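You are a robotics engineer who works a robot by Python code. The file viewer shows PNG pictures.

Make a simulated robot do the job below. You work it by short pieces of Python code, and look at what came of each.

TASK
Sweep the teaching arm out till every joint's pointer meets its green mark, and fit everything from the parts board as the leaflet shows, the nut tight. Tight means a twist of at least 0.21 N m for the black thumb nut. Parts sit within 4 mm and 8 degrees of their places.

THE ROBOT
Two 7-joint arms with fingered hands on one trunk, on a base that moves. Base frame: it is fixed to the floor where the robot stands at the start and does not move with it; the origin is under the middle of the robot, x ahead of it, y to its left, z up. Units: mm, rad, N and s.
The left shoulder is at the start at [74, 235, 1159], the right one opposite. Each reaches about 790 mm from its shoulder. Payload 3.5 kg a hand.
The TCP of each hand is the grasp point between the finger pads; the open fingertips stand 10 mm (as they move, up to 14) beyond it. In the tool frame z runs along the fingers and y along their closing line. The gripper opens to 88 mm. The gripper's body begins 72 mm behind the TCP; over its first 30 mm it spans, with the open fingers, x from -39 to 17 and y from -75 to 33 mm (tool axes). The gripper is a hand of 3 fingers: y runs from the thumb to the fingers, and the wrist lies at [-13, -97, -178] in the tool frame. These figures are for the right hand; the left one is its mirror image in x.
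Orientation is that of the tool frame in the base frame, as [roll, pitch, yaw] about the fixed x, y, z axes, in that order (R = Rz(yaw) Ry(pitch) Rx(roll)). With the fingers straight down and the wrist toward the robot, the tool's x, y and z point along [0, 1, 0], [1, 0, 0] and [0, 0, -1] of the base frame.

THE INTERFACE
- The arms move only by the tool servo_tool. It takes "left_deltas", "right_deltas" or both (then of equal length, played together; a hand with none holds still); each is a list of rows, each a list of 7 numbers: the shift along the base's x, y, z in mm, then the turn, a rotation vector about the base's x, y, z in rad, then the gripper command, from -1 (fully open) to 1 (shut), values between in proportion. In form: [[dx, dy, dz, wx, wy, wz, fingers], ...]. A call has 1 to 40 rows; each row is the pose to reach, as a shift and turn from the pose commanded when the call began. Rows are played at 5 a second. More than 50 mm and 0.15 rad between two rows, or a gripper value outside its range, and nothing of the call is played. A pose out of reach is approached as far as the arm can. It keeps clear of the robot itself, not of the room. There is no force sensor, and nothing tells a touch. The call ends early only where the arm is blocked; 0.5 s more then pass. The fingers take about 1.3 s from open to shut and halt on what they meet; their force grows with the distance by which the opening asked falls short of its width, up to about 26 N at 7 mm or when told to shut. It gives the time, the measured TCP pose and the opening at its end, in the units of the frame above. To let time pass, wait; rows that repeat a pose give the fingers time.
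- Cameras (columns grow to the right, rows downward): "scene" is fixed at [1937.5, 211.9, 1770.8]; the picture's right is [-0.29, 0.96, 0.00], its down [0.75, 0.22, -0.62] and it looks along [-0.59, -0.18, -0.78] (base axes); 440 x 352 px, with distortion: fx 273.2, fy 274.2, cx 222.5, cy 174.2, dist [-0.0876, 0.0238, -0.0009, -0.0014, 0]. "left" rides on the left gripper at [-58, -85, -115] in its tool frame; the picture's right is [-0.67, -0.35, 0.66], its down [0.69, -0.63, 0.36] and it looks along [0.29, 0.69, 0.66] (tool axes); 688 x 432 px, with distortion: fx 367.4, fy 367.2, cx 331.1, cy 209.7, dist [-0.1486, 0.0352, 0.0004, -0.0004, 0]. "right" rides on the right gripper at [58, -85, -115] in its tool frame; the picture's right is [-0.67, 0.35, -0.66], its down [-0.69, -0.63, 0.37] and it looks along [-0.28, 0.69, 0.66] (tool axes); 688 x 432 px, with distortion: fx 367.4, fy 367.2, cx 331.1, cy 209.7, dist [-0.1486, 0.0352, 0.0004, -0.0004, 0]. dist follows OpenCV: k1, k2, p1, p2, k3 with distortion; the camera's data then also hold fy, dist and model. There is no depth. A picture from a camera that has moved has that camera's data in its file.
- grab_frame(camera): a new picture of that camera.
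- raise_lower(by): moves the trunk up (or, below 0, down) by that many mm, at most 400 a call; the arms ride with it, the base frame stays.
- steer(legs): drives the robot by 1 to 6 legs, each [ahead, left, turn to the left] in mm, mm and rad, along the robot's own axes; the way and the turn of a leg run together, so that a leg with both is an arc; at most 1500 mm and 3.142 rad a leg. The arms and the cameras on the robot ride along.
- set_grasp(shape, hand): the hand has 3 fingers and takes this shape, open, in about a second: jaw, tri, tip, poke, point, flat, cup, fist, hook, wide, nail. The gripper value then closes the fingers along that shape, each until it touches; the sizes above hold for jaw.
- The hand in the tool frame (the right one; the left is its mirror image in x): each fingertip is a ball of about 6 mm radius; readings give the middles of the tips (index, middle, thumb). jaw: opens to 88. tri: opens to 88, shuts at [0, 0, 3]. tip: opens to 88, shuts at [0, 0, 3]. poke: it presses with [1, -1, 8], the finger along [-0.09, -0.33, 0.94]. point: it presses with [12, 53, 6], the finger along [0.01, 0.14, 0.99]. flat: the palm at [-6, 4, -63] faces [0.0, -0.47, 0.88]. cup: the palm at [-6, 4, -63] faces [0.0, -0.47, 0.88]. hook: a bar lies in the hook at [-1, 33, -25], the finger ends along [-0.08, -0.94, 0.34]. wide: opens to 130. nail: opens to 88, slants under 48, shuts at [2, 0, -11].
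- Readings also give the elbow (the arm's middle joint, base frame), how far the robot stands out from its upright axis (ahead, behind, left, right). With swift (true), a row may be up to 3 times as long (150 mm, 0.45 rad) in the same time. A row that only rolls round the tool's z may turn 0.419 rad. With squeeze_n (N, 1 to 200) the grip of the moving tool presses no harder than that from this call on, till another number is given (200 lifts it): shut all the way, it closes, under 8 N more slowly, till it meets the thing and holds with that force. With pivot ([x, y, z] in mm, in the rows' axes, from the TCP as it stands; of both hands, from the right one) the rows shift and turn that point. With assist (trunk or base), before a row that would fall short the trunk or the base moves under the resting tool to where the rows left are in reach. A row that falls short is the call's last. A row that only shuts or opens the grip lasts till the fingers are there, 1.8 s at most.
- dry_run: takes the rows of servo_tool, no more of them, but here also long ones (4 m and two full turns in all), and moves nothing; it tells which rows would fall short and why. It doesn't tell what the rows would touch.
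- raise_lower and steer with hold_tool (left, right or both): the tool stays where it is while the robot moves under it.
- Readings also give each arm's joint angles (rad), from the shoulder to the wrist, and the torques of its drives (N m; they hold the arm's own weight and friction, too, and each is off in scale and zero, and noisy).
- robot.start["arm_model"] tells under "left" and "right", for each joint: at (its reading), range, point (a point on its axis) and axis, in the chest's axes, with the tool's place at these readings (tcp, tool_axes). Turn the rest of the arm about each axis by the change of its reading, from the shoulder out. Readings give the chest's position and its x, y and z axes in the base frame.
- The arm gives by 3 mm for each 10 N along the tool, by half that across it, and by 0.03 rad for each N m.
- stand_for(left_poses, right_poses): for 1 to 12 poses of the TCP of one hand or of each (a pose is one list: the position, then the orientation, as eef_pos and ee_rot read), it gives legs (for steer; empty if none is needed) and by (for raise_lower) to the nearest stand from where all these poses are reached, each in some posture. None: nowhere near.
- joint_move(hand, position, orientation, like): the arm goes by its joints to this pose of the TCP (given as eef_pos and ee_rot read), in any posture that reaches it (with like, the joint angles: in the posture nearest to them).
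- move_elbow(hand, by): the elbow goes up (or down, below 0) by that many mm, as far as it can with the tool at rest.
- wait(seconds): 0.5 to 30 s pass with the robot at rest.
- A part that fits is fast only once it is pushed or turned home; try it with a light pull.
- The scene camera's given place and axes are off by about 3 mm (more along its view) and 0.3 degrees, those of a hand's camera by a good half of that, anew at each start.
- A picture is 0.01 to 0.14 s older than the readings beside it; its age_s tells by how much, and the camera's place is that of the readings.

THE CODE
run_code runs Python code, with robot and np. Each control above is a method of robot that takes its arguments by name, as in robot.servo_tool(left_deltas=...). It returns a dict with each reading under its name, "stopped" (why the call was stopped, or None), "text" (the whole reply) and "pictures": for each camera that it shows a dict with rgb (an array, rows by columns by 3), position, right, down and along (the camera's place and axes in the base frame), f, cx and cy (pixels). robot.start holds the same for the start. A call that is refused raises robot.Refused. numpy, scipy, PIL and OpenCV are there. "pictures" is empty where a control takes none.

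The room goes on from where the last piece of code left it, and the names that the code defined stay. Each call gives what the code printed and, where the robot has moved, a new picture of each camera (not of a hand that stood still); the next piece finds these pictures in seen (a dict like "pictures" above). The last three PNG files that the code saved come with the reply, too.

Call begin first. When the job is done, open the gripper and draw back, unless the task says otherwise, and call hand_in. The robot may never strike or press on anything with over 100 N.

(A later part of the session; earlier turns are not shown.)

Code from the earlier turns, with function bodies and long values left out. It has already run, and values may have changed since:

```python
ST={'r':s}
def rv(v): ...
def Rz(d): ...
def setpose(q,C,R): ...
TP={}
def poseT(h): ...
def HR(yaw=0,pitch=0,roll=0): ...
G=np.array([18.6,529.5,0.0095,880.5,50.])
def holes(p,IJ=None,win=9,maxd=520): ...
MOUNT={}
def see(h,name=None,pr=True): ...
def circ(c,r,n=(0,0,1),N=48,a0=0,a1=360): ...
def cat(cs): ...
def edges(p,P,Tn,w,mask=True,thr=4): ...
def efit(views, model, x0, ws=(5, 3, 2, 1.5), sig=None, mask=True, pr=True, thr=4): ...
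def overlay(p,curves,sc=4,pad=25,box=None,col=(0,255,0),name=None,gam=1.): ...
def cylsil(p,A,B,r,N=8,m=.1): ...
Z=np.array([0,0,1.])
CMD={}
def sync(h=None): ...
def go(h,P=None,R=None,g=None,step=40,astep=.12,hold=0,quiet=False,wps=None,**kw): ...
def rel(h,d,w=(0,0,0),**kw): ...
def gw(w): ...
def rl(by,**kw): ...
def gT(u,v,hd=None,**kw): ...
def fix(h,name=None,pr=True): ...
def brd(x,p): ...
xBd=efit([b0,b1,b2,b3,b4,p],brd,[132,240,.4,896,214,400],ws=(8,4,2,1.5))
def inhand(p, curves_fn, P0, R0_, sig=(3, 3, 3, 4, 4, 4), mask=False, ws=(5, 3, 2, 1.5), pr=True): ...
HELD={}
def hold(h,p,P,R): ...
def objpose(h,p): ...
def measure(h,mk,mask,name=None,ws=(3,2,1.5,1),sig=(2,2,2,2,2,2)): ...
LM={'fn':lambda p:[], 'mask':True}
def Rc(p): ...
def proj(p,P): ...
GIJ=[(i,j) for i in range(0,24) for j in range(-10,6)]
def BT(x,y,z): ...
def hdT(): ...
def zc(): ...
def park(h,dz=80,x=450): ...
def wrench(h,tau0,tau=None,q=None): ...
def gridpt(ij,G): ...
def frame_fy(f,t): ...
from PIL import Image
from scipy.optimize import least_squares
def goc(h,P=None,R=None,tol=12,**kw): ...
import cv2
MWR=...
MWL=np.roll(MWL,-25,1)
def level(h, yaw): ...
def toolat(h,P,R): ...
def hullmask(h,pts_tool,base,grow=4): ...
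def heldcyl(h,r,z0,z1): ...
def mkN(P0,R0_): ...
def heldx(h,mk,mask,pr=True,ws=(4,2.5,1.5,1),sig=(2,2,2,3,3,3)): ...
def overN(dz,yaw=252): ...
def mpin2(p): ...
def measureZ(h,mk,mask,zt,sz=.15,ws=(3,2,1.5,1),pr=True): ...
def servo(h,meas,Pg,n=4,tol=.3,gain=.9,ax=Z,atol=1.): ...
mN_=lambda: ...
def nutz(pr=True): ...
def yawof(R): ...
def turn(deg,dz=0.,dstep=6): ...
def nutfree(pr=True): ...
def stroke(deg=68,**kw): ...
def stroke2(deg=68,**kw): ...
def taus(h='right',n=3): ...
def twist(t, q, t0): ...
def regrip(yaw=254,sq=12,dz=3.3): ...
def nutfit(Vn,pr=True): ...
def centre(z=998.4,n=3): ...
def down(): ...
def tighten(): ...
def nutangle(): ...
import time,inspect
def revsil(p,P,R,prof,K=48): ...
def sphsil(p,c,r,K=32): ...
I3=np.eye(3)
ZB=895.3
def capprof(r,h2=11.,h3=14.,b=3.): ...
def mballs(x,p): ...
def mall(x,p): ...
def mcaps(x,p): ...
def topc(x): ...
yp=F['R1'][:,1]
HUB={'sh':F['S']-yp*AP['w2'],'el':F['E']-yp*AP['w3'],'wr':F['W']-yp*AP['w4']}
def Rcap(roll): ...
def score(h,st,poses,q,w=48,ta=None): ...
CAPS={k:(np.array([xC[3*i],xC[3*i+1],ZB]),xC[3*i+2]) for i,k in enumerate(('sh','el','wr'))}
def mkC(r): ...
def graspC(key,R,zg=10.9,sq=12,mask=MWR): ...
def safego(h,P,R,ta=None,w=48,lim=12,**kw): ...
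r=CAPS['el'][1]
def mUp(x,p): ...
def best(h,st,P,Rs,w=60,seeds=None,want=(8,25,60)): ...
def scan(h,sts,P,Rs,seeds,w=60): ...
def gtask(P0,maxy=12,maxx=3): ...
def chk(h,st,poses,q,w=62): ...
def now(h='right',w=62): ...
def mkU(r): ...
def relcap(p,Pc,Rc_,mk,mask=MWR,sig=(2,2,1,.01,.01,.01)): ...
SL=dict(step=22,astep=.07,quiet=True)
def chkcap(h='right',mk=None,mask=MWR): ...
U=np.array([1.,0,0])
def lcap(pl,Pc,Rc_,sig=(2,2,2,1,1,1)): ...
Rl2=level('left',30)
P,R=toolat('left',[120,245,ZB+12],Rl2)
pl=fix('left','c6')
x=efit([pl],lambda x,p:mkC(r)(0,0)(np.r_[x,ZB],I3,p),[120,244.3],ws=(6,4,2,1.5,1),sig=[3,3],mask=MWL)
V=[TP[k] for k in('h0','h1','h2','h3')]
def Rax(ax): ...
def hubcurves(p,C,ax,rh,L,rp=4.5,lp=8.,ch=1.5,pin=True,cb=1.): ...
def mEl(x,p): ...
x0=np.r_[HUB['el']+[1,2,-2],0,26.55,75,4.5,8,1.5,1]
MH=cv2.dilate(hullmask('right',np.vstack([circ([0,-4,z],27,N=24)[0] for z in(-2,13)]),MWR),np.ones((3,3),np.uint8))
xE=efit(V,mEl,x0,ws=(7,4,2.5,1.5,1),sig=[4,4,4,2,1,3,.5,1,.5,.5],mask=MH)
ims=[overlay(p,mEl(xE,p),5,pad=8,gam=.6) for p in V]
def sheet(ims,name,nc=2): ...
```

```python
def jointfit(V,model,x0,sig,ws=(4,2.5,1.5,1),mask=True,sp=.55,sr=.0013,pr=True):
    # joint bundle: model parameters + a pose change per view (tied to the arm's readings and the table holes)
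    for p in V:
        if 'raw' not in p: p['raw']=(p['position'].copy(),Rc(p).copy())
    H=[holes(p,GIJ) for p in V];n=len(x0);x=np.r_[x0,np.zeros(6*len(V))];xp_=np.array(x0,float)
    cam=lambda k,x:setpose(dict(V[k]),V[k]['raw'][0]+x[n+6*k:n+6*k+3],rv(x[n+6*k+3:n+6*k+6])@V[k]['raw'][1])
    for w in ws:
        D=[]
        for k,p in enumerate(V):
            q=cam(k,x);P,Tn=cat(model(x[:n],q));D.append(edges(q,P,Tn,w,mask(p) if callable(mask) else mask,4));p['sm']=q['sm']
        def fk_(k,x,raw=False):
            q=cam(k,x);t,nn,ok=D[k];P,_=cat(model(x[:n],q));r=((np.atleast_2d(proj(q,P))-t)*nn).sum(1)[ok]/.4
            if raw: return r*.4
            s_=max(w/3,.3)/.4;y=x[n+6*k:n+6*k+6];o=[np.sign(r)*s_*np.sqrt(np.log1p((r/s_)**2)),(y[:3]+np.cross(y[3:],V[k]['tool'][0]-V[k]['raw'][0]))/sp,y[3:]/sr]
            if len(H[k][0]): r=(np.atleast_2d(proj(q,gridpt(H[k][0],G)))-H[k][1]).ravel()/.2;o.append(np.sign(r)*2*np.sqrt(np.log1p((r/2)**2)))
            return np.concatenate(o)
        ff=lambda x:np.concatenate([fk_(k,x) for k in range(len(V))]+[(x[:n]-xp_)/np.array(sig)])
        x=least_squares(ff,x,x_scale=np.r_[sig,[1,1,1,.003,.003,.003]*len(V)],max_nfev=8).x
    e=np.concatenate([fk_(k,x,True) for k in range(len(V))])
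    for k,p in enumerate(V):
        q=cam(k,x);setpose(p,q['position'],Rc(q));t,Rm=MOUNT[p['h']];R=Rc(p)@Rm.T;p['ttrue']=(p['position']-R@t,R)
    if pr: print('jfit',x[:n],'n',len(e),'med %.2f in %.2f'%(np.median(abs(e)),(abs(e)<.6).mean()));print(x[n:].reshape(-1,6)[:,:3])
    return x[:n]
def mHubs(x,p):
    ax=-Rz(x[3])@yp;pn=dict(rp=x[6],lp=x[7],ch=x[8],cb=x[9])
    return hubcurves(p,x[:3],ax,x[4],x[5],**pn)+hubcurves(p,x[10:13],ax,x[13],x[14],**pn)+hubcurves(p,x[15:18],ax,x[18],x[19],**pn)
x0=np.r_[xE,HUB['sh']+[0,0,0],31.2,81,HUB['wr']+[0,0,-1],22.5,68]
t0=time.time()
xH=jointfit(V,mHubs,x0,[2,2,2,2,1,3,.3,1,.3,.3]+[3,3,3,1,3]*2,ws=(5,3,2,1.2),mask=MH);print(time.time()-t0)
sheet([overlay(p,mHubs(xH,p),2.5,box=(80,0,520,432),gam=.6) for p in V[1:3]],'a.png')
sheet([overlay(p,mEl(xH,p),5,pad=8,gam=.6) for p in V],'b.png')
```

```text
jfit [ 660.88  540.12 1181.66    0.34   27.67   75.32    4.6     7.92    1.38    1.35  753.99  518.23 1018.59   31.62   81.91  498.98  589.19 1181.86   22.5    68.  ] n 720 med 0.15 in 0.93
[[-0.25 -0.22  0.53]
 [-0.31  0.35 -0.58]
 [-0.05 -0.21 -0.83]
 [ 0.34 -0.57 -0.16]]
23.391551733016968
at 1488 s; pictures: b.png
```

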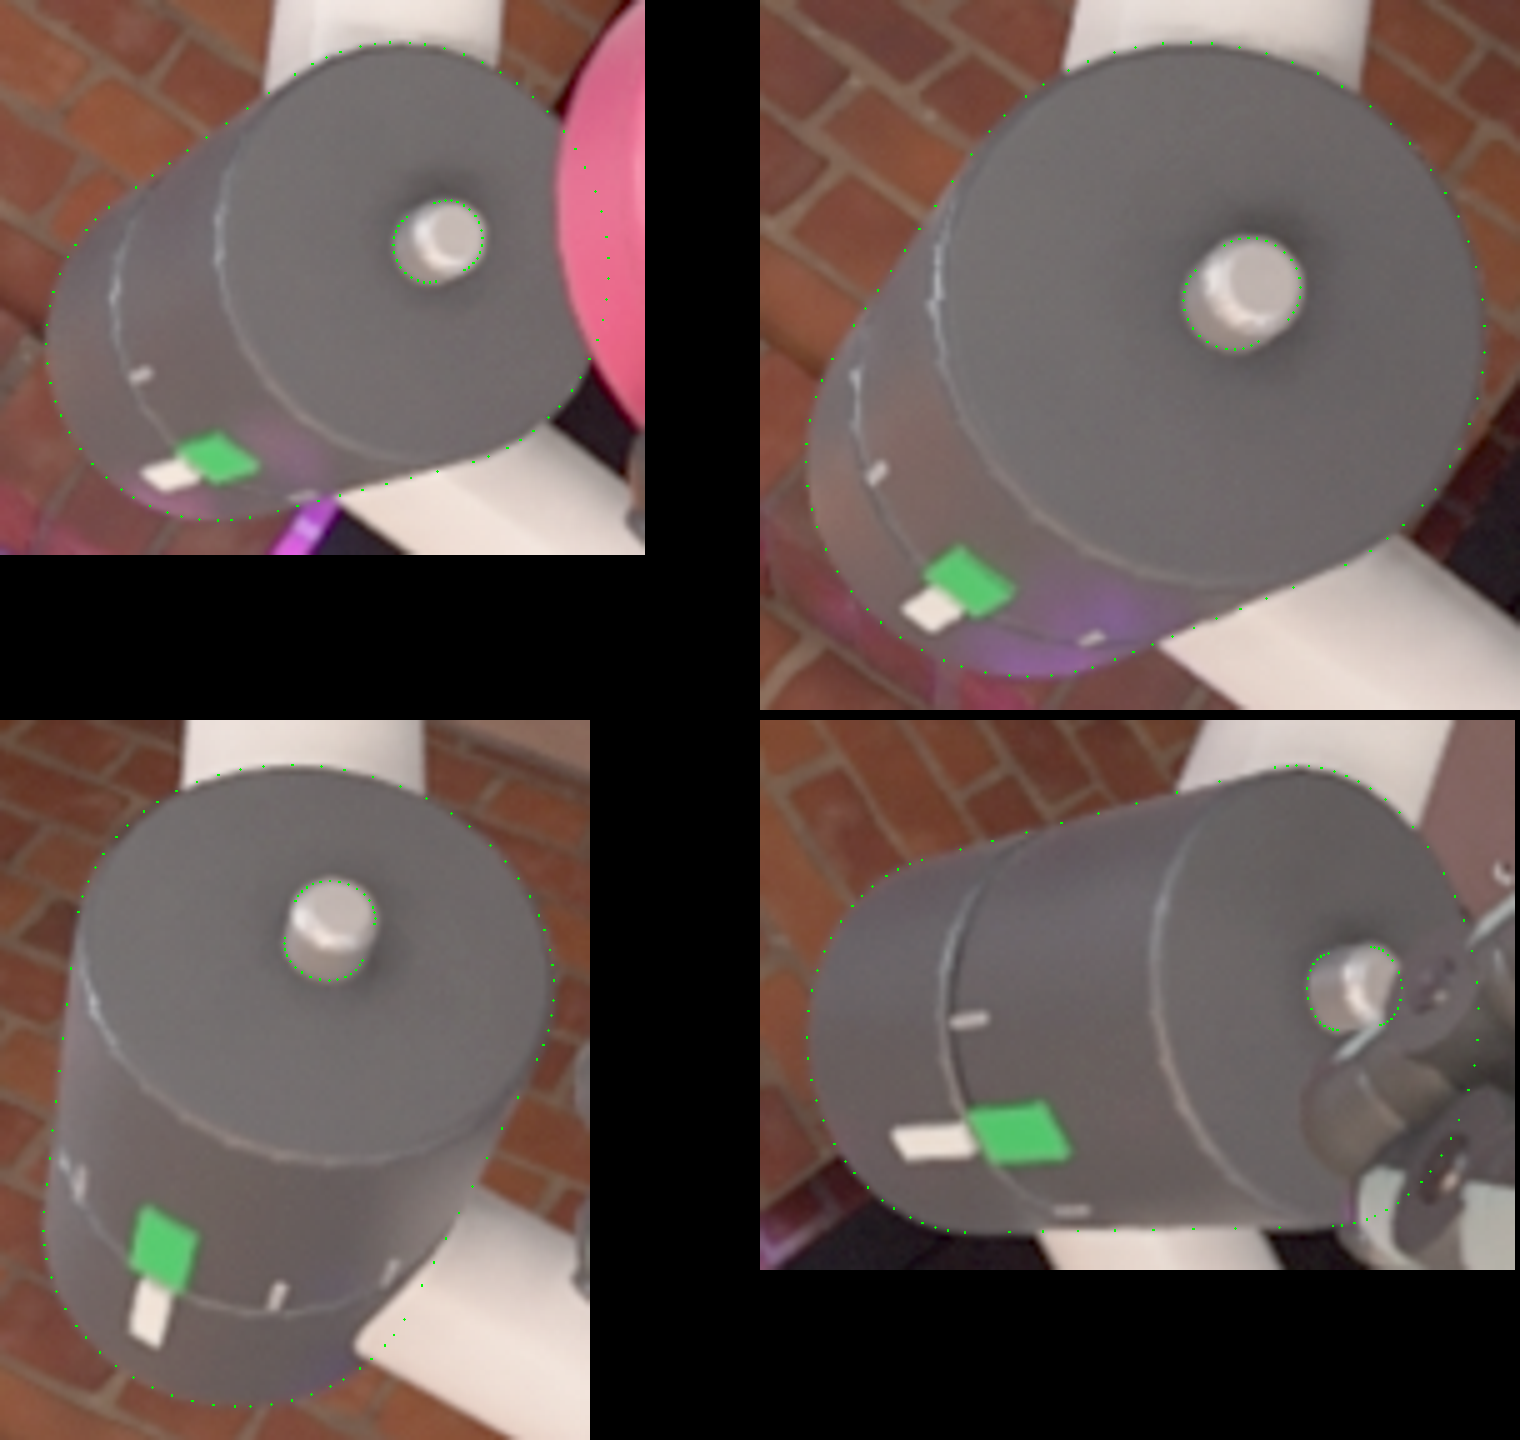

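```python
def overC(key,R,w,mask=MWR,zt=5.8):
    D,r=CAPS[key];LM['fn']=lambda p:brd(xBd,p);LM['mask']=True
    goc('right',D+[0,0,100],R,g=gw(w),quiet=True);p=fix('right');goc('right',D+[0,0,30],R,step=25,quiet=True);p=fix('right')
    x=efit([p],lambda x,p:mkC(r)(0,0)(np.r_[x,ZB],I3,p),D[:2],ws=(4,2,1.5,1),sig=[2,2],mask=mask);D=np.r_[x,ZB]
    Pg=D+Z*(zt+3.5)
    goc('right',Pg+Z*6,R,step=8,quiet=True)
    for i in range(3):
        p=fix('right',pr=False);P,_=relcap(p,D,I3,mkC(r),mask,sig=(2,2,.4,.01,.01,.01));e=P+Z*(zt+3.5)-p['ttrue'][0];print(' to go',e)
        if i and abs(e[2])<.7 and np.abs(e[:2]).max()<.7: break
        if i<2: rel('right',e,step=4,hold=1,quiet=True)
    return P
def closeC(key,P,sq=6,mask=MWR):
    r=CAPS[key][1];go('right',g=1,squeeze_n=sq);rel('right',(0,0,16),step=8,quiet=True);p=see('right')
    P,Ro=relcap(p,P+Z*16,I3,mkC(r),mask,sig=(3,3,2,3,3,.01));hold('right',p,P,Ro);print(p['tips'],HELD['right'][1][:,2])
    overlay(p,mkC(r)(0,0)(P,Ro,p),4,box=(220,190,420,390),name='a.png',gam=.6);return p
safego('right',[150,220,1050.],HR(100),lim=25,quiet=True)
Pc=overC('el',HR(100),62)
```

```text
path [  0.   136.56 221.85 435.76 439.65   0.23]
loc n 0 51 tcp [120.22 244.44 993.5 ] d [-0.49  0.75  0.16] [ 0.05  0.05 -0.07]
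loc n 0 56 tcp [118.79 245.01 927.28] d [-0.    0.28  0.23] [-0.    0.01 -0.11]
fit [120.15 244.74] n 72 med 0.07 in 0.99
fit [-0.12 -0.05  0.17 -0.   -0.   -0.  ] n 62 med 0.08 in 0.92
cap [120.02 244.69 895.47] in tool [ 0.26  0.16 14.19]  tips r [38.21 36.79 38.19] z [10.86 10.75 10.83]
 to go [-0.29  0.14 -4.89]
fit [-0.15 -0.77  0.34  0.   -0.    0.  ] n 59 med 0.11 in 0.97
cap [120.   243.97 895.64] in tool [ 0.69 -0.76  9.66]  tips r [39.05 37.79 37.27] z [6.35 6.26 6.27]
 to go [-0.54 -0.85 -0.36]
fit [-0.12 -0.78  0.42  0.   -0.   -0.  ] n 59 med 0.11 in 0.98
cap [120.02 243.97 895.72] in tool [0.19 0.08 9.43]  tips r [38.3  36.85 38.11] z [6.18 6.08 5.98]
 to go [-0.2   0.09 -0.13]
at 1495 s; pictures: scene, right
```

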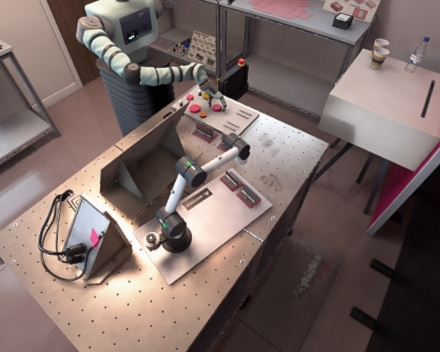

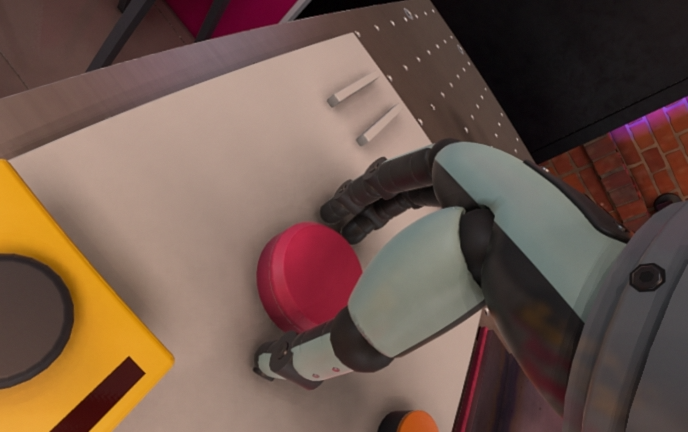

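```python
p=closeC('el',Pc)
```

```text
r t 1496.8 [120.83 244.5  905.9 ] err [0.6  0.62 0.75] [0.1 0.1 0.1] w 45.3 q [ 1.25  0.36 -1.27  1.25  1.01 -1.26  1.48]
loc n 0 56 tcp [119.8  244.77 920.22] d [-0.42 -0.31 -0.4 ] [-0.09 -0.01 -0.14]
fit [ 0.18 -0.79 -0.16 -0.59 -0.59 -0.  ] n 59 med 0.11 in 0.98
cap [120.2  243.18 911.57] in tool [-0.13 -1.65  8.65]  tips r [27.37 28.7  26.64] z [6.28 6.55 6.29]
[[6.5, 25.0, 2.8], [-7.7, 26.1, 2.4], [-0.3, -28.2, 2.0]] [ 0.01  0.01 -1.  ]
at 1498 s; pictures: scene, right, a.png
```

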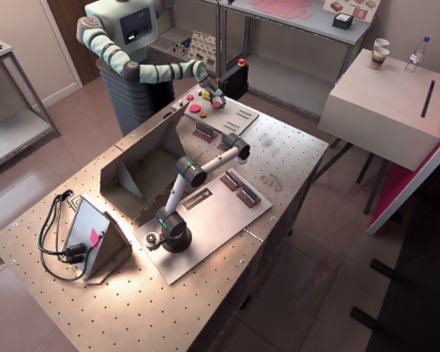

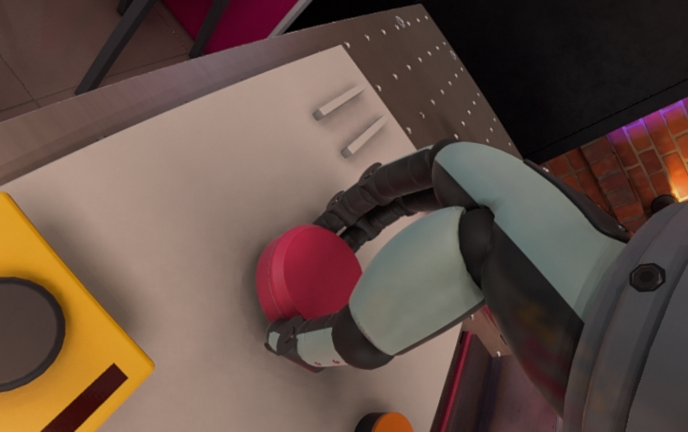

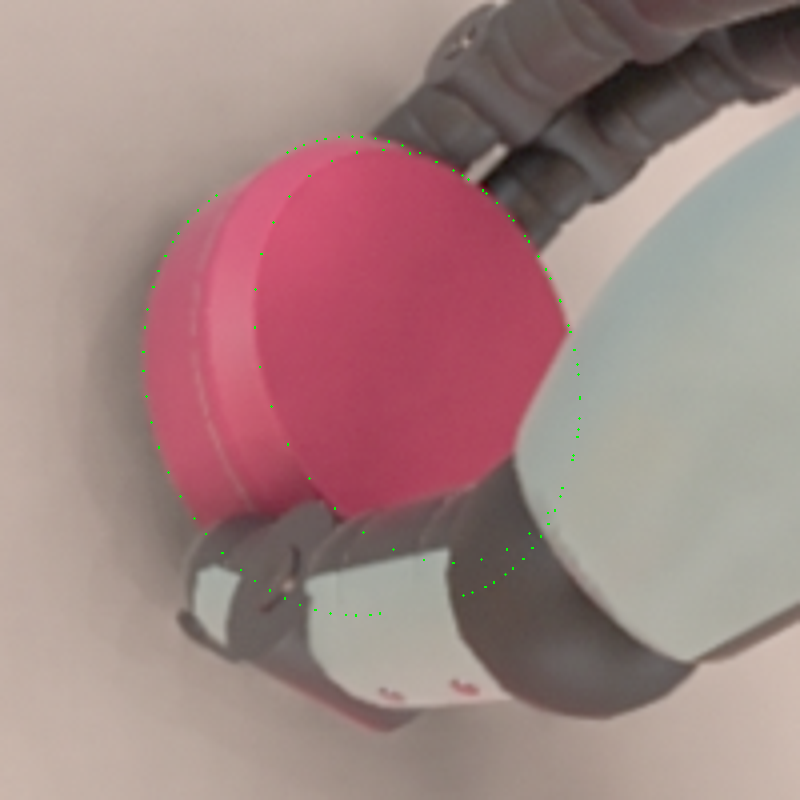

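```python
def toStand(u,v,hd,mk,mask=MWR,z=1320):
    LM['fn']=lambda p:[];goc('right',CMD['right'][0]+[0,0,130],**SL);chkcap('right',mk,mask)
    rl(z-zc());sync();goc('right',BT(450,-240,zc()+60),HR(hdT()),**SL);chkcap('right',mk,mask)
    gT(200,-430,120);gT(u,-420,hd);gT(u,v,hd);chkcap('right',mk,mask)
toStand(490,-325,150,mkC(r))
yp2=Rz(xH[3])@yp;HE=xH[:3]
safego('right',[430,200,1330.],HR(120),**SL)
safego('right',[560,400,1290.],frame_fy(yp*.8-Z*.6,-Z),**SL);chkcap('right',mkC(r))
safego('right',HE-yp2*100+Z*15,Rcap(0),**SL);p=chkcap('right',mkC(r))
```

```text
held [-0.9  -1.2   9.06] [ 0.01  0.01 -1.  ] 41.6
chest [ 133.29 -355.64 1321.6 ] 0.7 [-396.0, 58.0] [634.0, 255.0, 534.0, 323.0] None [-107.27  115.02 1398.1 ] [ 120.29  245.36 1139.6 ]
  held [-0.09 -0.99  9.31] [-0.05  0.02 -1.  ] 41.0
base [713.3, -777.5, 1.739] None t 1508.8
  T [ 204.52 -420.51] 120.1
base [982.7, -873.3, 2.248] None t 1512.1
  T [ 490.41 -415.89] 149.3
base [1012.1, -787.9, 2.262] None t 1514.1
  T [ 488.04 -325.61] 150.1
  held [ 0.07 -1.2   8.69] [-0.05  0.02 -1.  ] 40.7
path [  0.   199.66 248.46 378.18 361.38   0.24]
path [  0.   118.88 272.2  178.85 242.13   0.3 ]
  held [-0.14 -1.11  8.48] [-0.06  0.03 -1.  ] 40.1
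path [  0.    33.67 107.96  86.28 146.58   0.35]
  held [ 0.64 -1.69  8.05] [-0.06  0.02 -1.  ] 40.6
at 1528 s; pictures: scene, right, left
```

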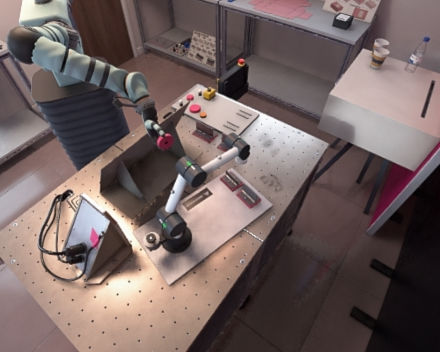

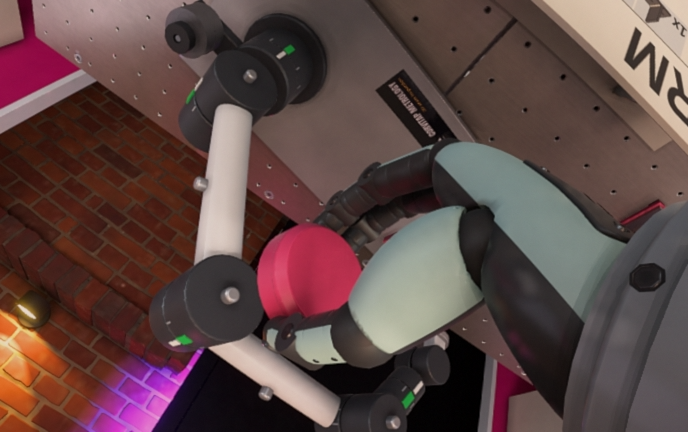

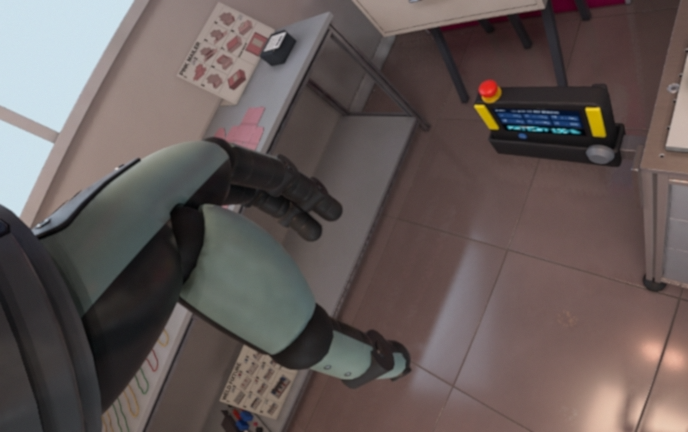

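```python
def lmHub(keys):
    def f(p):
        ax=-Rz(xH[3])@yp;pn=dict(rp=xH[6],lp=xH[7],ch=xH[8],cb=xH[9]);o=[]
        if 'el' in keys: o+=hubcurves(p,xH[:3],ax,xH[4],xH[5],**pn)
        if 'sh' in keys: o+=hubcurves(p,xH[10:13],ax,xH[13],xH[14],**pn)
        return o
    return f
LM['fn']=lmHub(('el','sh'));LM['mask']=hullmask('right',heldcyl('right',r+1,0,15),MWR)
def axR(R,ax):
    n=R@HELD['right'][1][:,2];w=np.cross(n,ax);return rv(w/np.linalg.norm(w)*np.arccos(np.clip(n@ax,-1,1)))@R
p,P,Ro=measureZ('right',mkC(r),MWR,9.1);CMD['right']=p['ttrue']
Pt,Rt=toolat('right',HE-yp2*40,axR(Rcap(0),-yp2));safego('right',Pt,Rt,**SL)
p,P,Ro=measureZ('right',mkC(r),MWR,9.1);CMD['right']=p['ttrue']
Pt,Rt=toolat('right',HE-yp2*16,axR(Rcap(0),-yp2));goc('right',Pt,Rt,step=10,quiet=True,hold=1)
meas=lambda:measureZ('right',mkC(r),MWR,9.1,pr=False)
p,P,Ro=servo('right',meas,HE-yp2*15,n=3,ax=-yp2)
overlay(p,p['curves']+LM['fn'](p),4,box=(170,170,420,390),name='a.png',gam=.6);print(HELD['right'][0])
```

```text
obj [ 638.81  456.81 1195.1 ] [-0.29 -0.96 -0.01] in hand [ 0.31 -0.78  9.09]
path [ 0.   38.93 82.59 40.91 96.1   0.41]
obj [ 650.42  501.28 1181.03] [-0.23 -0.97 -0.01] in hand [-0.2  -0.61  9.09]
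   off [-1.29 -0.99 -0.76] tilt 0.1
   off [-0.3  -0.2  -0.06] tilt 0.3
[-0.77 -0.53  9.09]
at 1530 s; pictures: scene, right, a.png
```

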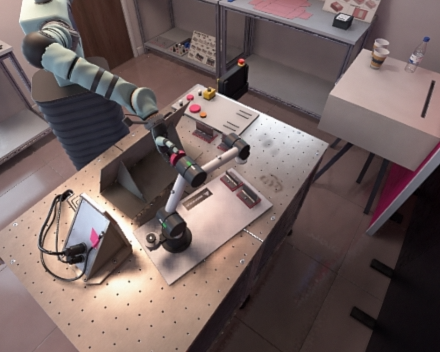

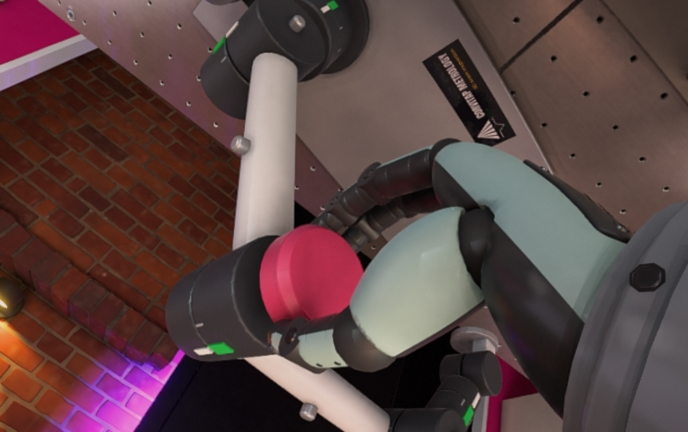

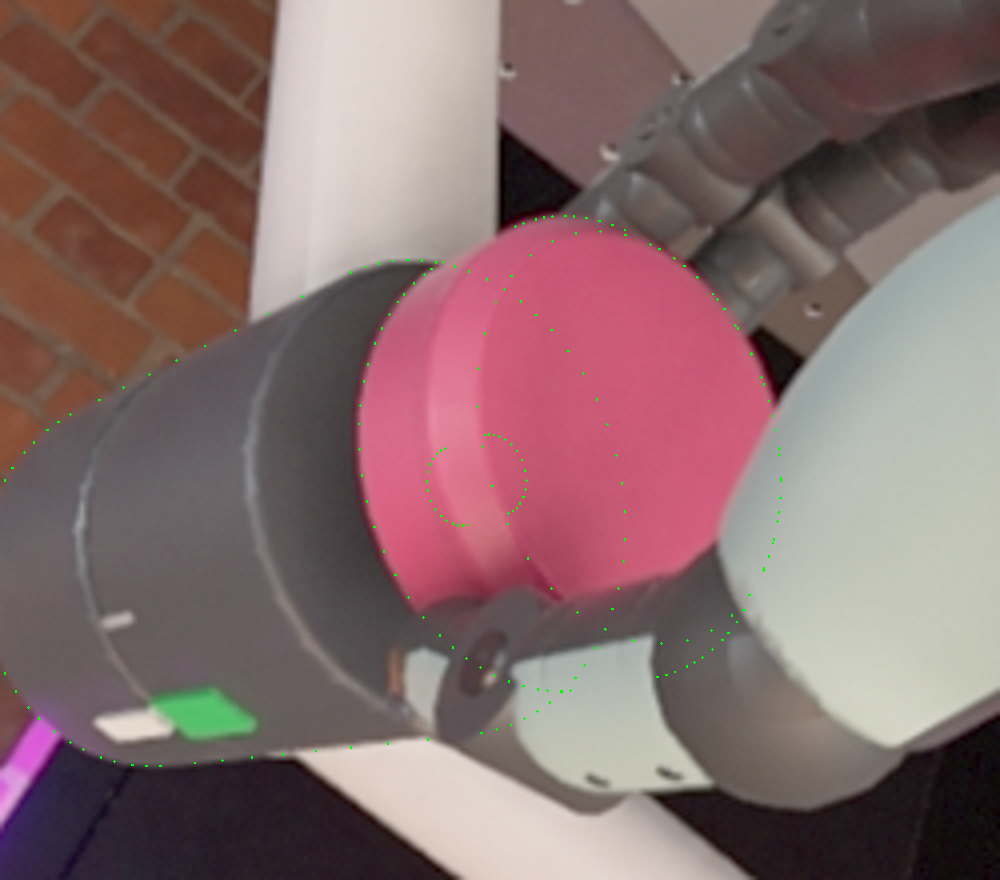

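```python
def gapm(C,ax,mk,mask=MWR,h='right',tau0=None,zt=None):
    p=see(h,pr=False);P0,R0_=objpose(h,p);f=mk(P0,R0_);P,R=inhand(p,f,P0,R0_,mask=mask,ws=(4,2.5,1.5,1),sig=(1.5,1.5,1.5,2,2,2),pr=False);hold(h,p,P,R);p['curves']=f(P,R,p)
    d=P-C;Pt=p['ttrue'][0];s='gap %.1f lat %s tilt %.1f | tool gap %.1f | in hand %s w %.1f'%(d@ax,(d-ax*(d@ax)).round(1),np.degrees(np.arccos(np.clip(R[:,2]@ax,-1,1))),(Pt-C)@ax,HELD[h][0].round(1),ST['r'][h+'_grip_width'])
    if tau0 is not None: Fv=wrench(h,tau0,taus(h,2)[0])[0];s+=' F %.1f %s'%(Fv@-ax,Fv.round(1))
    print(s);return p,d@ax
p,g_=gapm(HE,-yp2,mkC(r))
rel('right',yp2*5,step=3,hold=1,quiet=True);p,P,Ro=servo('right',meas,HE-yp2*10,n=1,ax=-yp2,tol=.5)
tau0=taus('right',3)[0];p,g_=gapm(HE,-yp2,mkC(r),tau0=tau0)
for i in range(3):
    rel('right',yp2*2.5,step=1.5,hold=1,quiet=True);p,g_=gapm(HE,-yp2,mkC(r),tau0=tau0)
overlay(p,p['curves']+LM['fn'](p),4,box=(170,170,420,390),name='a.png',gam=.6)
```

```text
gap 16.9 lat [ 0.3 -0.1  1.4] tilt 1.5 | tool gap 24.4 | in hand [-0.4 -1.9  7.5] w 40.1
   off [ 0.12 -0.71  0.36] tilt 0.5
gap 12.3 lat [ 0.7 -0.2  1.9] tilt 1.5 | tool gap 19.8 | in hand [-0.4 -1.9  7.5] w 40.1 F 0.6 [ 0.2  0.6 -0.1]
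gap 9.0 lat [ 2.3 -0.6  1.2] tilt 1.8 | tool gap 16.6 | in hand [ 0.3 -2.   7.6] w 39.8 F -1.0 [ 0.1 -1.   0.6]
gap 7.8 lat [ 2.2 -0.5  1.9] tilt 0.2 | tool gap 15.2 | in hand [-0.2 -1.9  7.4] w 40.6 F 2.8 [0.7 2.7 0.5]
gap 7.8 lat [ 1.8 -0.4  1.2] tilt 4.4 | tool gap 14.3 | in hand [-0.9 -2.1  6.6] w 40.2 F 4.9 [ 0.6  4.9 -0.1]
at 1539 s; pictures: scene, right, a.png
```

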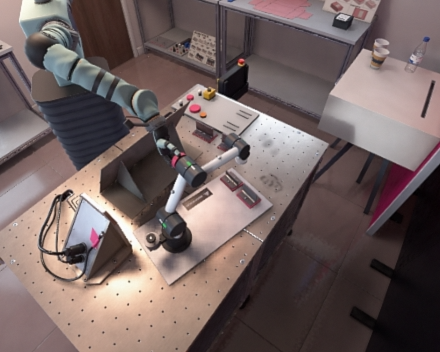

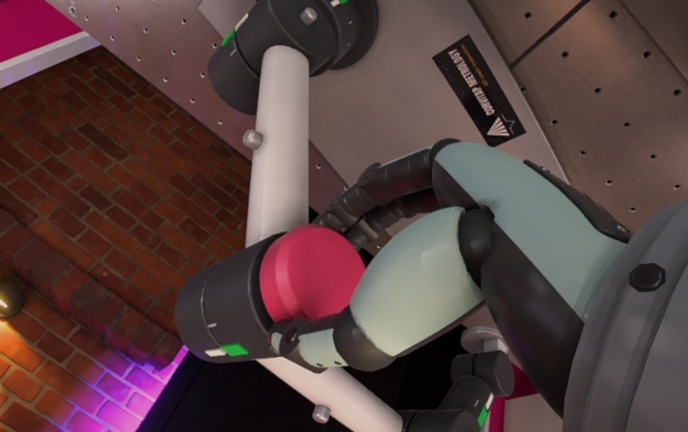

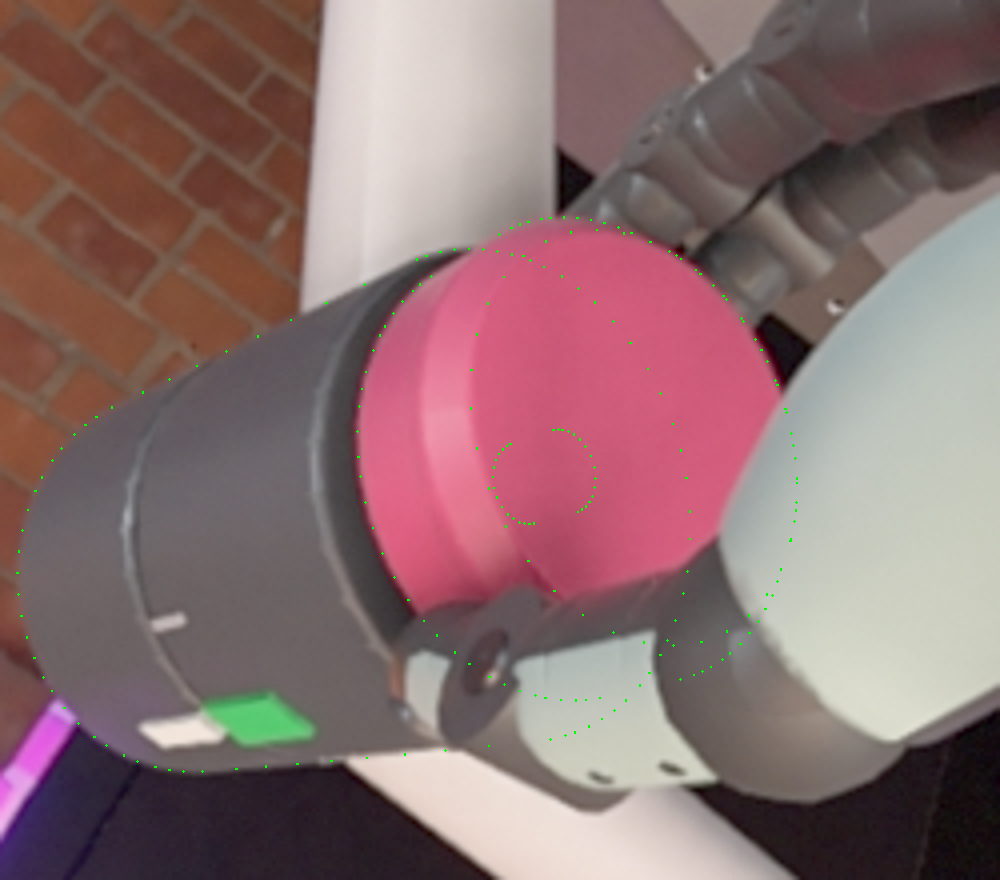

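```python
rel('right',-yp2*4.5,step=2,hold=1,quiet=True);p,g_=gapm(HE,-yp2,mkC(r),tau0=tau0)
def measF():
    p,g_=gapm(HE,-yp2,mkC(r));return (p,)+objpose('right',p)
p,P,Ro=servo('right',measF,HE-yp2*10.5+Z*.3,n=3,ax=-yp2,tol=.4)
tau0=taus('right',2)[0]
for i in range(2):
    rel('right',yp2*2.5,step=1.5,hold=1,quiet=True);p,g_=gapm(HE,-yp2,mkC(r),tau0=tau0)
overlay(p,p['curves']+LM['fn'](p),4,box=(170,170,420,390),name='a.png',gam=.6)
```

```text
gap 9.8 lat [ 0.7 -0.2  1.5] tilt 1.7 | tool gap 16.9 | in hand [-0.4 -2.2  7.1] w 40.2 F -0.2 [-0.  -0.2  0.4]
gap 9.6 lat [ 1.2 -0.3  1.3] tilt 1.5 | tool gap 16.8 | in hand [ 0.2 -2.1  7.2] w 40.0
   off [1.43 0.59 1.02] tilt 1.5
gap 10.2 lat [-0.2  0.   0.2] tilt 0.6 | tool gap 17.2 | in hand [-0.3 -2.2  7. ] w 40.0
   off [-0.12  0.36 -0.14] tilt 0.6
gap 8.0 lat [ 0.  -0.   0.3] tilt 0.7 | tool gap 15.1 | in hand [-0.3 -2.2  7. ] w 40.0 F -0.0 [-0.2 -0.   0.1]
gap 6.6 lat [ 0.2 -0.1  0.3] tilt 1.0 | tool gap 13.6 | in hand [-0.1 -2.1  7. ] w 40.4 F 1.1 [-0.   1.2  1.2]
at 1546 s; pictures: scene, a.png
```

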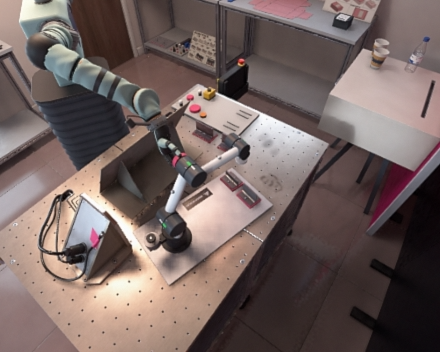

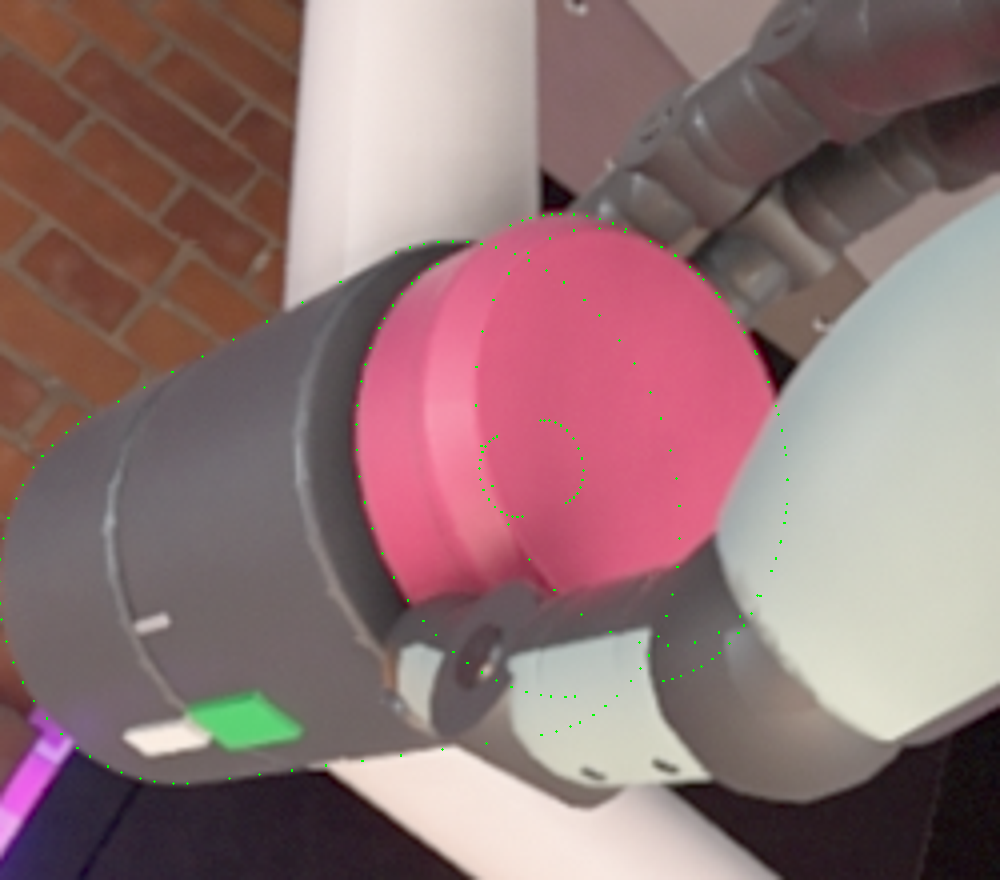

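```python
for i in range(3):
    rel('right',yp2*2.,step=1,hold=1,quiet=True);p,g_=gapm(HE,-yp2,mkC(r),tau0=tau0)
overlay(p,p['curves']+LM['fn'](p),4,box=(170,170,420,390),name='a.png',gam=.6)
```

```text
gap 3.9 lat [ 0.1 -0.   0.3] tilt 2.0 | tool gap 10.8 | in hand [-1.1 -1.9  6.8] w 40.4 F 1.0 [1.3 0.7 1.9]
gap 2.4 lat [-0.1  0.   0.2] tilt 2.7 | tool gap 9.5 | in hand [-0.9 -1.3  7. ] w 40.4 F 3.3 [1.  3.1 2.8]
gap 1.6 lat [-0.2  0.   0.1] tilt 2.8 | tool gap 8.2 | in hand [-0.9 -0.5  6.6] w 40.6 F 7.2 [2.3 6.8 3.1]
at 1551 s; pictures: scene, right, a.png
```

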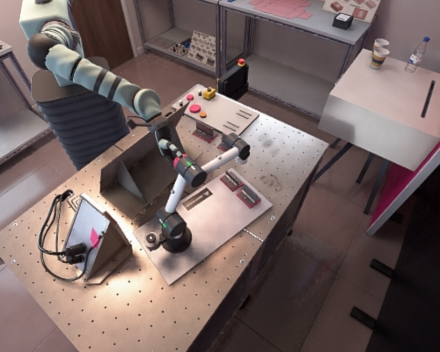

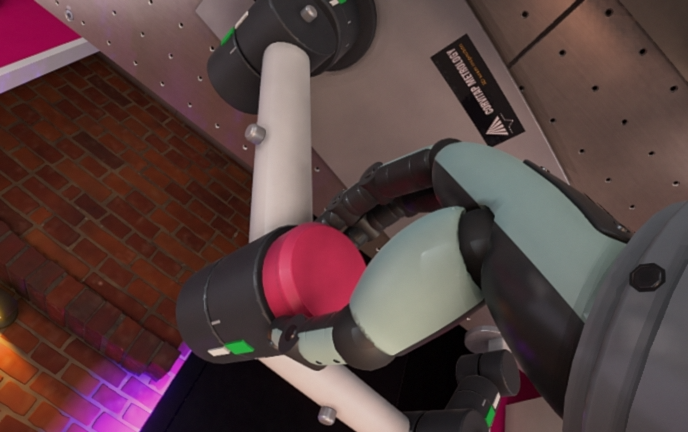

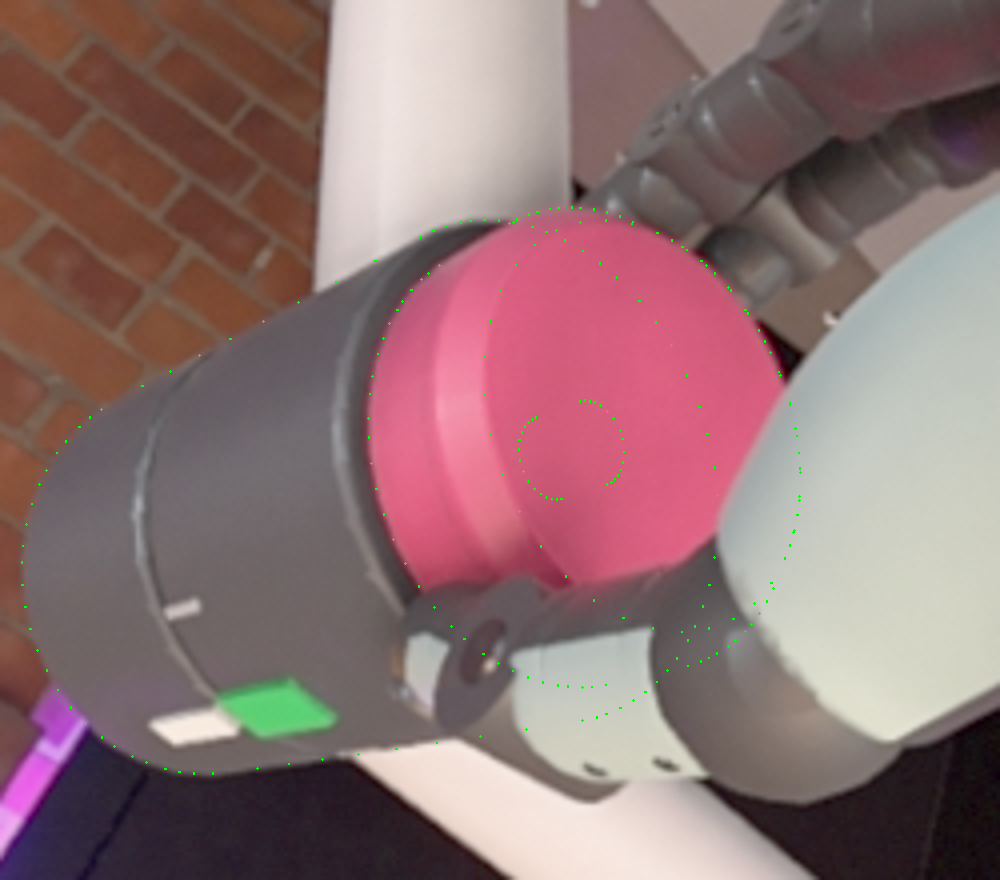

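```python
rel('right',-yp2*1.0-Z*1,step=1,quiet=True);go('right',g=gw(62),hold=1,quiet=True);rel('right',-yp2*22,step=6,quiet=True)
def capon(C,ax,r,name=None,g0=1.,mask=MWR):
    p=see('right',name,pr=False);R0_=Rax(ax);P,R=inhand(p,mkC(r)(0,0),C+ax*g0,R0_,mask=mask,ws=(4,2.5,1.5,1),sig=(1,1.5,1,2,2,2),pr=False);d=P-C;p['curves']=mkC(r)(0,0)(P,R,p)
    x=efit([p],lambda x,p:mkC(r)(0,0)(C+ax*x[0],R0_,p),[g0],sig=[3],mask=mask,ws=(4,2.5,1.5,1),pr=False)
    print('cap gap %.1f (on axis %.1f) lat %s tilt %.1f | tool gap %.1f'%(d@ax,x[0],(d-ax*(d@ax)).round(1),np.degrees(np.arccos(np.clip(R[:,2]@ax,-1,1))),(p['ttrue'][0]-C)@ax));return p,x[0]
def lmcapmask(C,ax,r):
    p=dict(TP['h1']);Pt,Rt=poseT('right');X=np.vstack([circ(C+ax*z,r+2,ax,24)[0] for z in(0,18)]);return hullmask('right',(X-Pt)@Rt,MWR)
LM['mask']=lmcapmask(HE,-yp2,r);p,g_=capon(HE,-yp2,r)
overlay(p,p['curves']+LM['fn'](p),4,box=(130,170,380,390),name='a.png',gam=.6)
```

```text
cap gap 0.6 (on axis 1.2) lat [-0.3  0.1 -0.7] tilt 2.2 | tool gap 29.6
at 1555 s; pictures: scene, right, a.png
```

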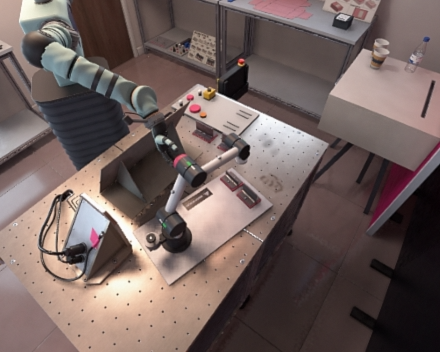

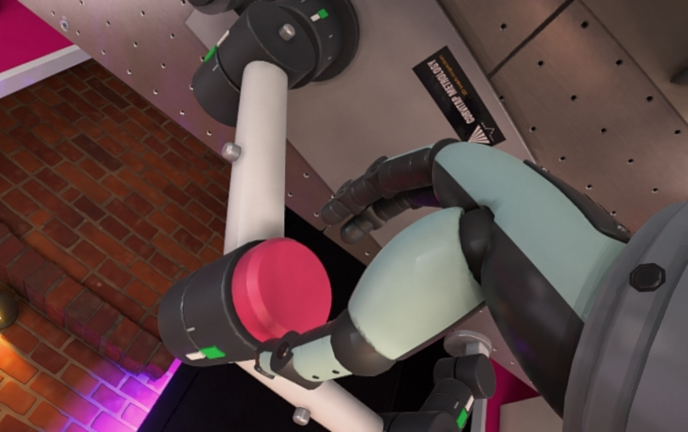

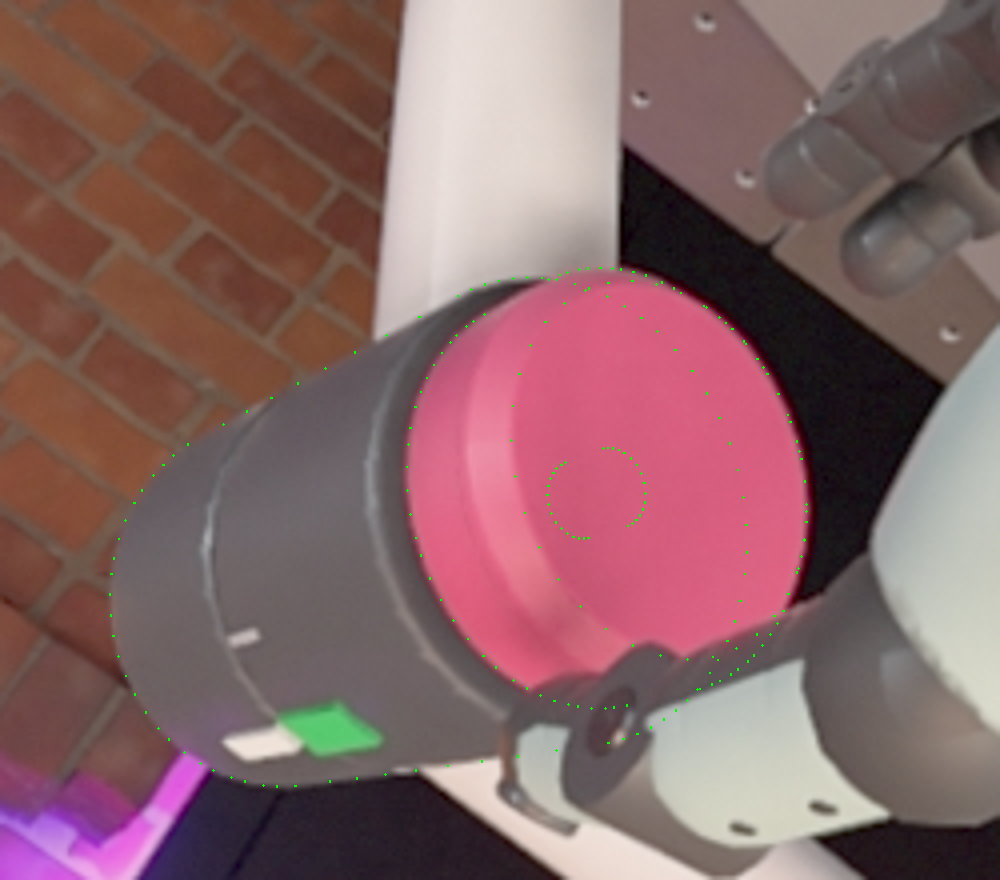

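```python
p=fix('right',pr=False);Rp=Rcap(0);Rp=Rz(xH[3])@Rp
goc('right',HE-yp2*31,Rp,g=gw(12),hold=2,quiet=True);p=fix('right',pr=False);goc('right',HE-yp2*27,Rp,hold=1,quiet=True);tau0=taus('right',3)[0]
def pressloop(C,ax,Fmax,n,step=1.2,h='right',tau0=None):
    for i in range(n):
        rel(h,-ax*step,step=1,hold=1,quiet=True);Fv=wrench(h,tau0,taus(h,2)[0])[0];p=see(h,pr=False)
        d=p['ttrue'][0]-C;print('tool gap %.1f lat %s F %.1f'%(d@ax,(d-ax*(d@ax)).round(1),Fv@-ax),Fv.round(1),'cmd %.1f'%((CMD[h][0]-C)@ax),p['tips'])
        if Fv@-ax>Fmax: break
    return p
p=pressloop(HE,-yp2,11.5,10,tau0=tau0)
```

```text
tool gap 26.5 lat [ 0.1 -0.  -0.4] F -1.5 [-0.1 -1.5  0.4] cmd 25.8 [[7.0, 12.7, 2.9], [-6.9, 11.5, 2.7], [0.1, -13.1, 2.5]]
tool gap 24.8 lat [ 0.9 -0.2 -0. ] F -0.6 [ 0.  -0.6  0.2] cmd 24.6 [[7.0, 12.7, 2.9], [-6.9, 11.5, 2.7], [0.1, -13.1, 2.5]]
tool gap 24.3 lat [ 0.9 -0.2 -0.4] F -0.2 [-0.1 -0.2  0.3] cmd 23.4 [[7.0, 12.7, 2.9], [-6.9, 11.5, 2.7], [0.1, -13.1, 2.5]]
tool gap 23.8 lat [ 0.7 -0.2 -0.2] F 3.3 [ 0.3  3.3 -1.6] cmd 22.2 [[7.0, 12.7, 2.9], [-6.9, 11.5, 2.7], [0.2, -11.7, 1.7]]
tool gap 23.7 lat [ 0.8 -0.2 -0.6] F 5.5 [ 1.2  5.4 -0.6] cmd 21.0 [[7.0, 12.7, 2.9], [-6.9, 11.5, 2.7], [0.2, -13.0, 1.1]]
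tool gap 23.8 lat [ 0.7 -0.2  0.2] F 8.9 [ 2.2  8.6 -0.1] cmd 19.8 [[7.7, 11.8, 2.3], [-6.9, 11.5, 2.7], [-0.4, -12.0, 1.8]]
tool gap 23.6 lat [ 1.  -0.2  0.4] F 9.1 [ 2.2  8.9 -0.6] cmd 18.6 [[7.5, 12.2, 2.1], [-6.9, 11.5, 2.7], [-0.7, -13.2, 1.7]]
tool gap 23.6 lat [ 1.1 -0.3  0.5] F 12.3 [ 2.4 12.1  0.5] cmd 17.4 [[7.5, 12.2, 2.1], [-6.9, 11.5, 2.7], [0.0, -12.9, 2.2]]
at 1573 s; pictures: scene, right
```

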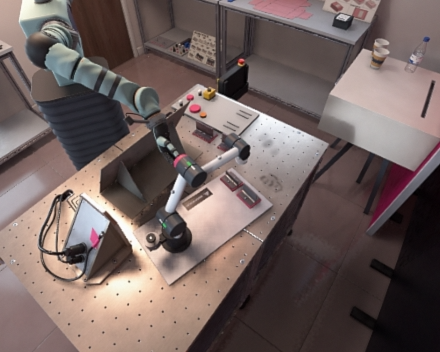

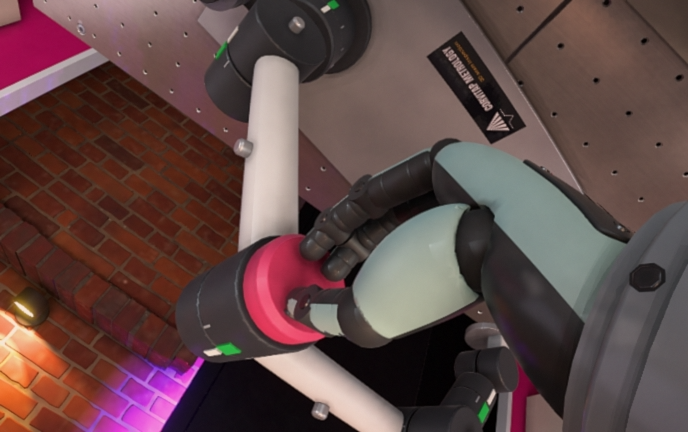

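```python
goc('right',HE-yp2*30,Rp,step=4,quiet=True);go('right',g=gw(62),hold=2,quiet=True);CMD['right']=see('right',pr=False)['ttrue']
LM['mask']=lmcapmask(HE,-yp2,r);p,g_=capon(HE,-yp2,r)
overlay(p,p['curves']+LM['fn'](p),4,box=(130,170,380,390),name='a.png',gam=.6)
```

```text
cap gap -0.3 (on axis 0.4) lat [-0.3  0.1 -0.4] tilt 0.2 | tool gap 29.1
at 1576 s; pictures: scene, right, a.png
```

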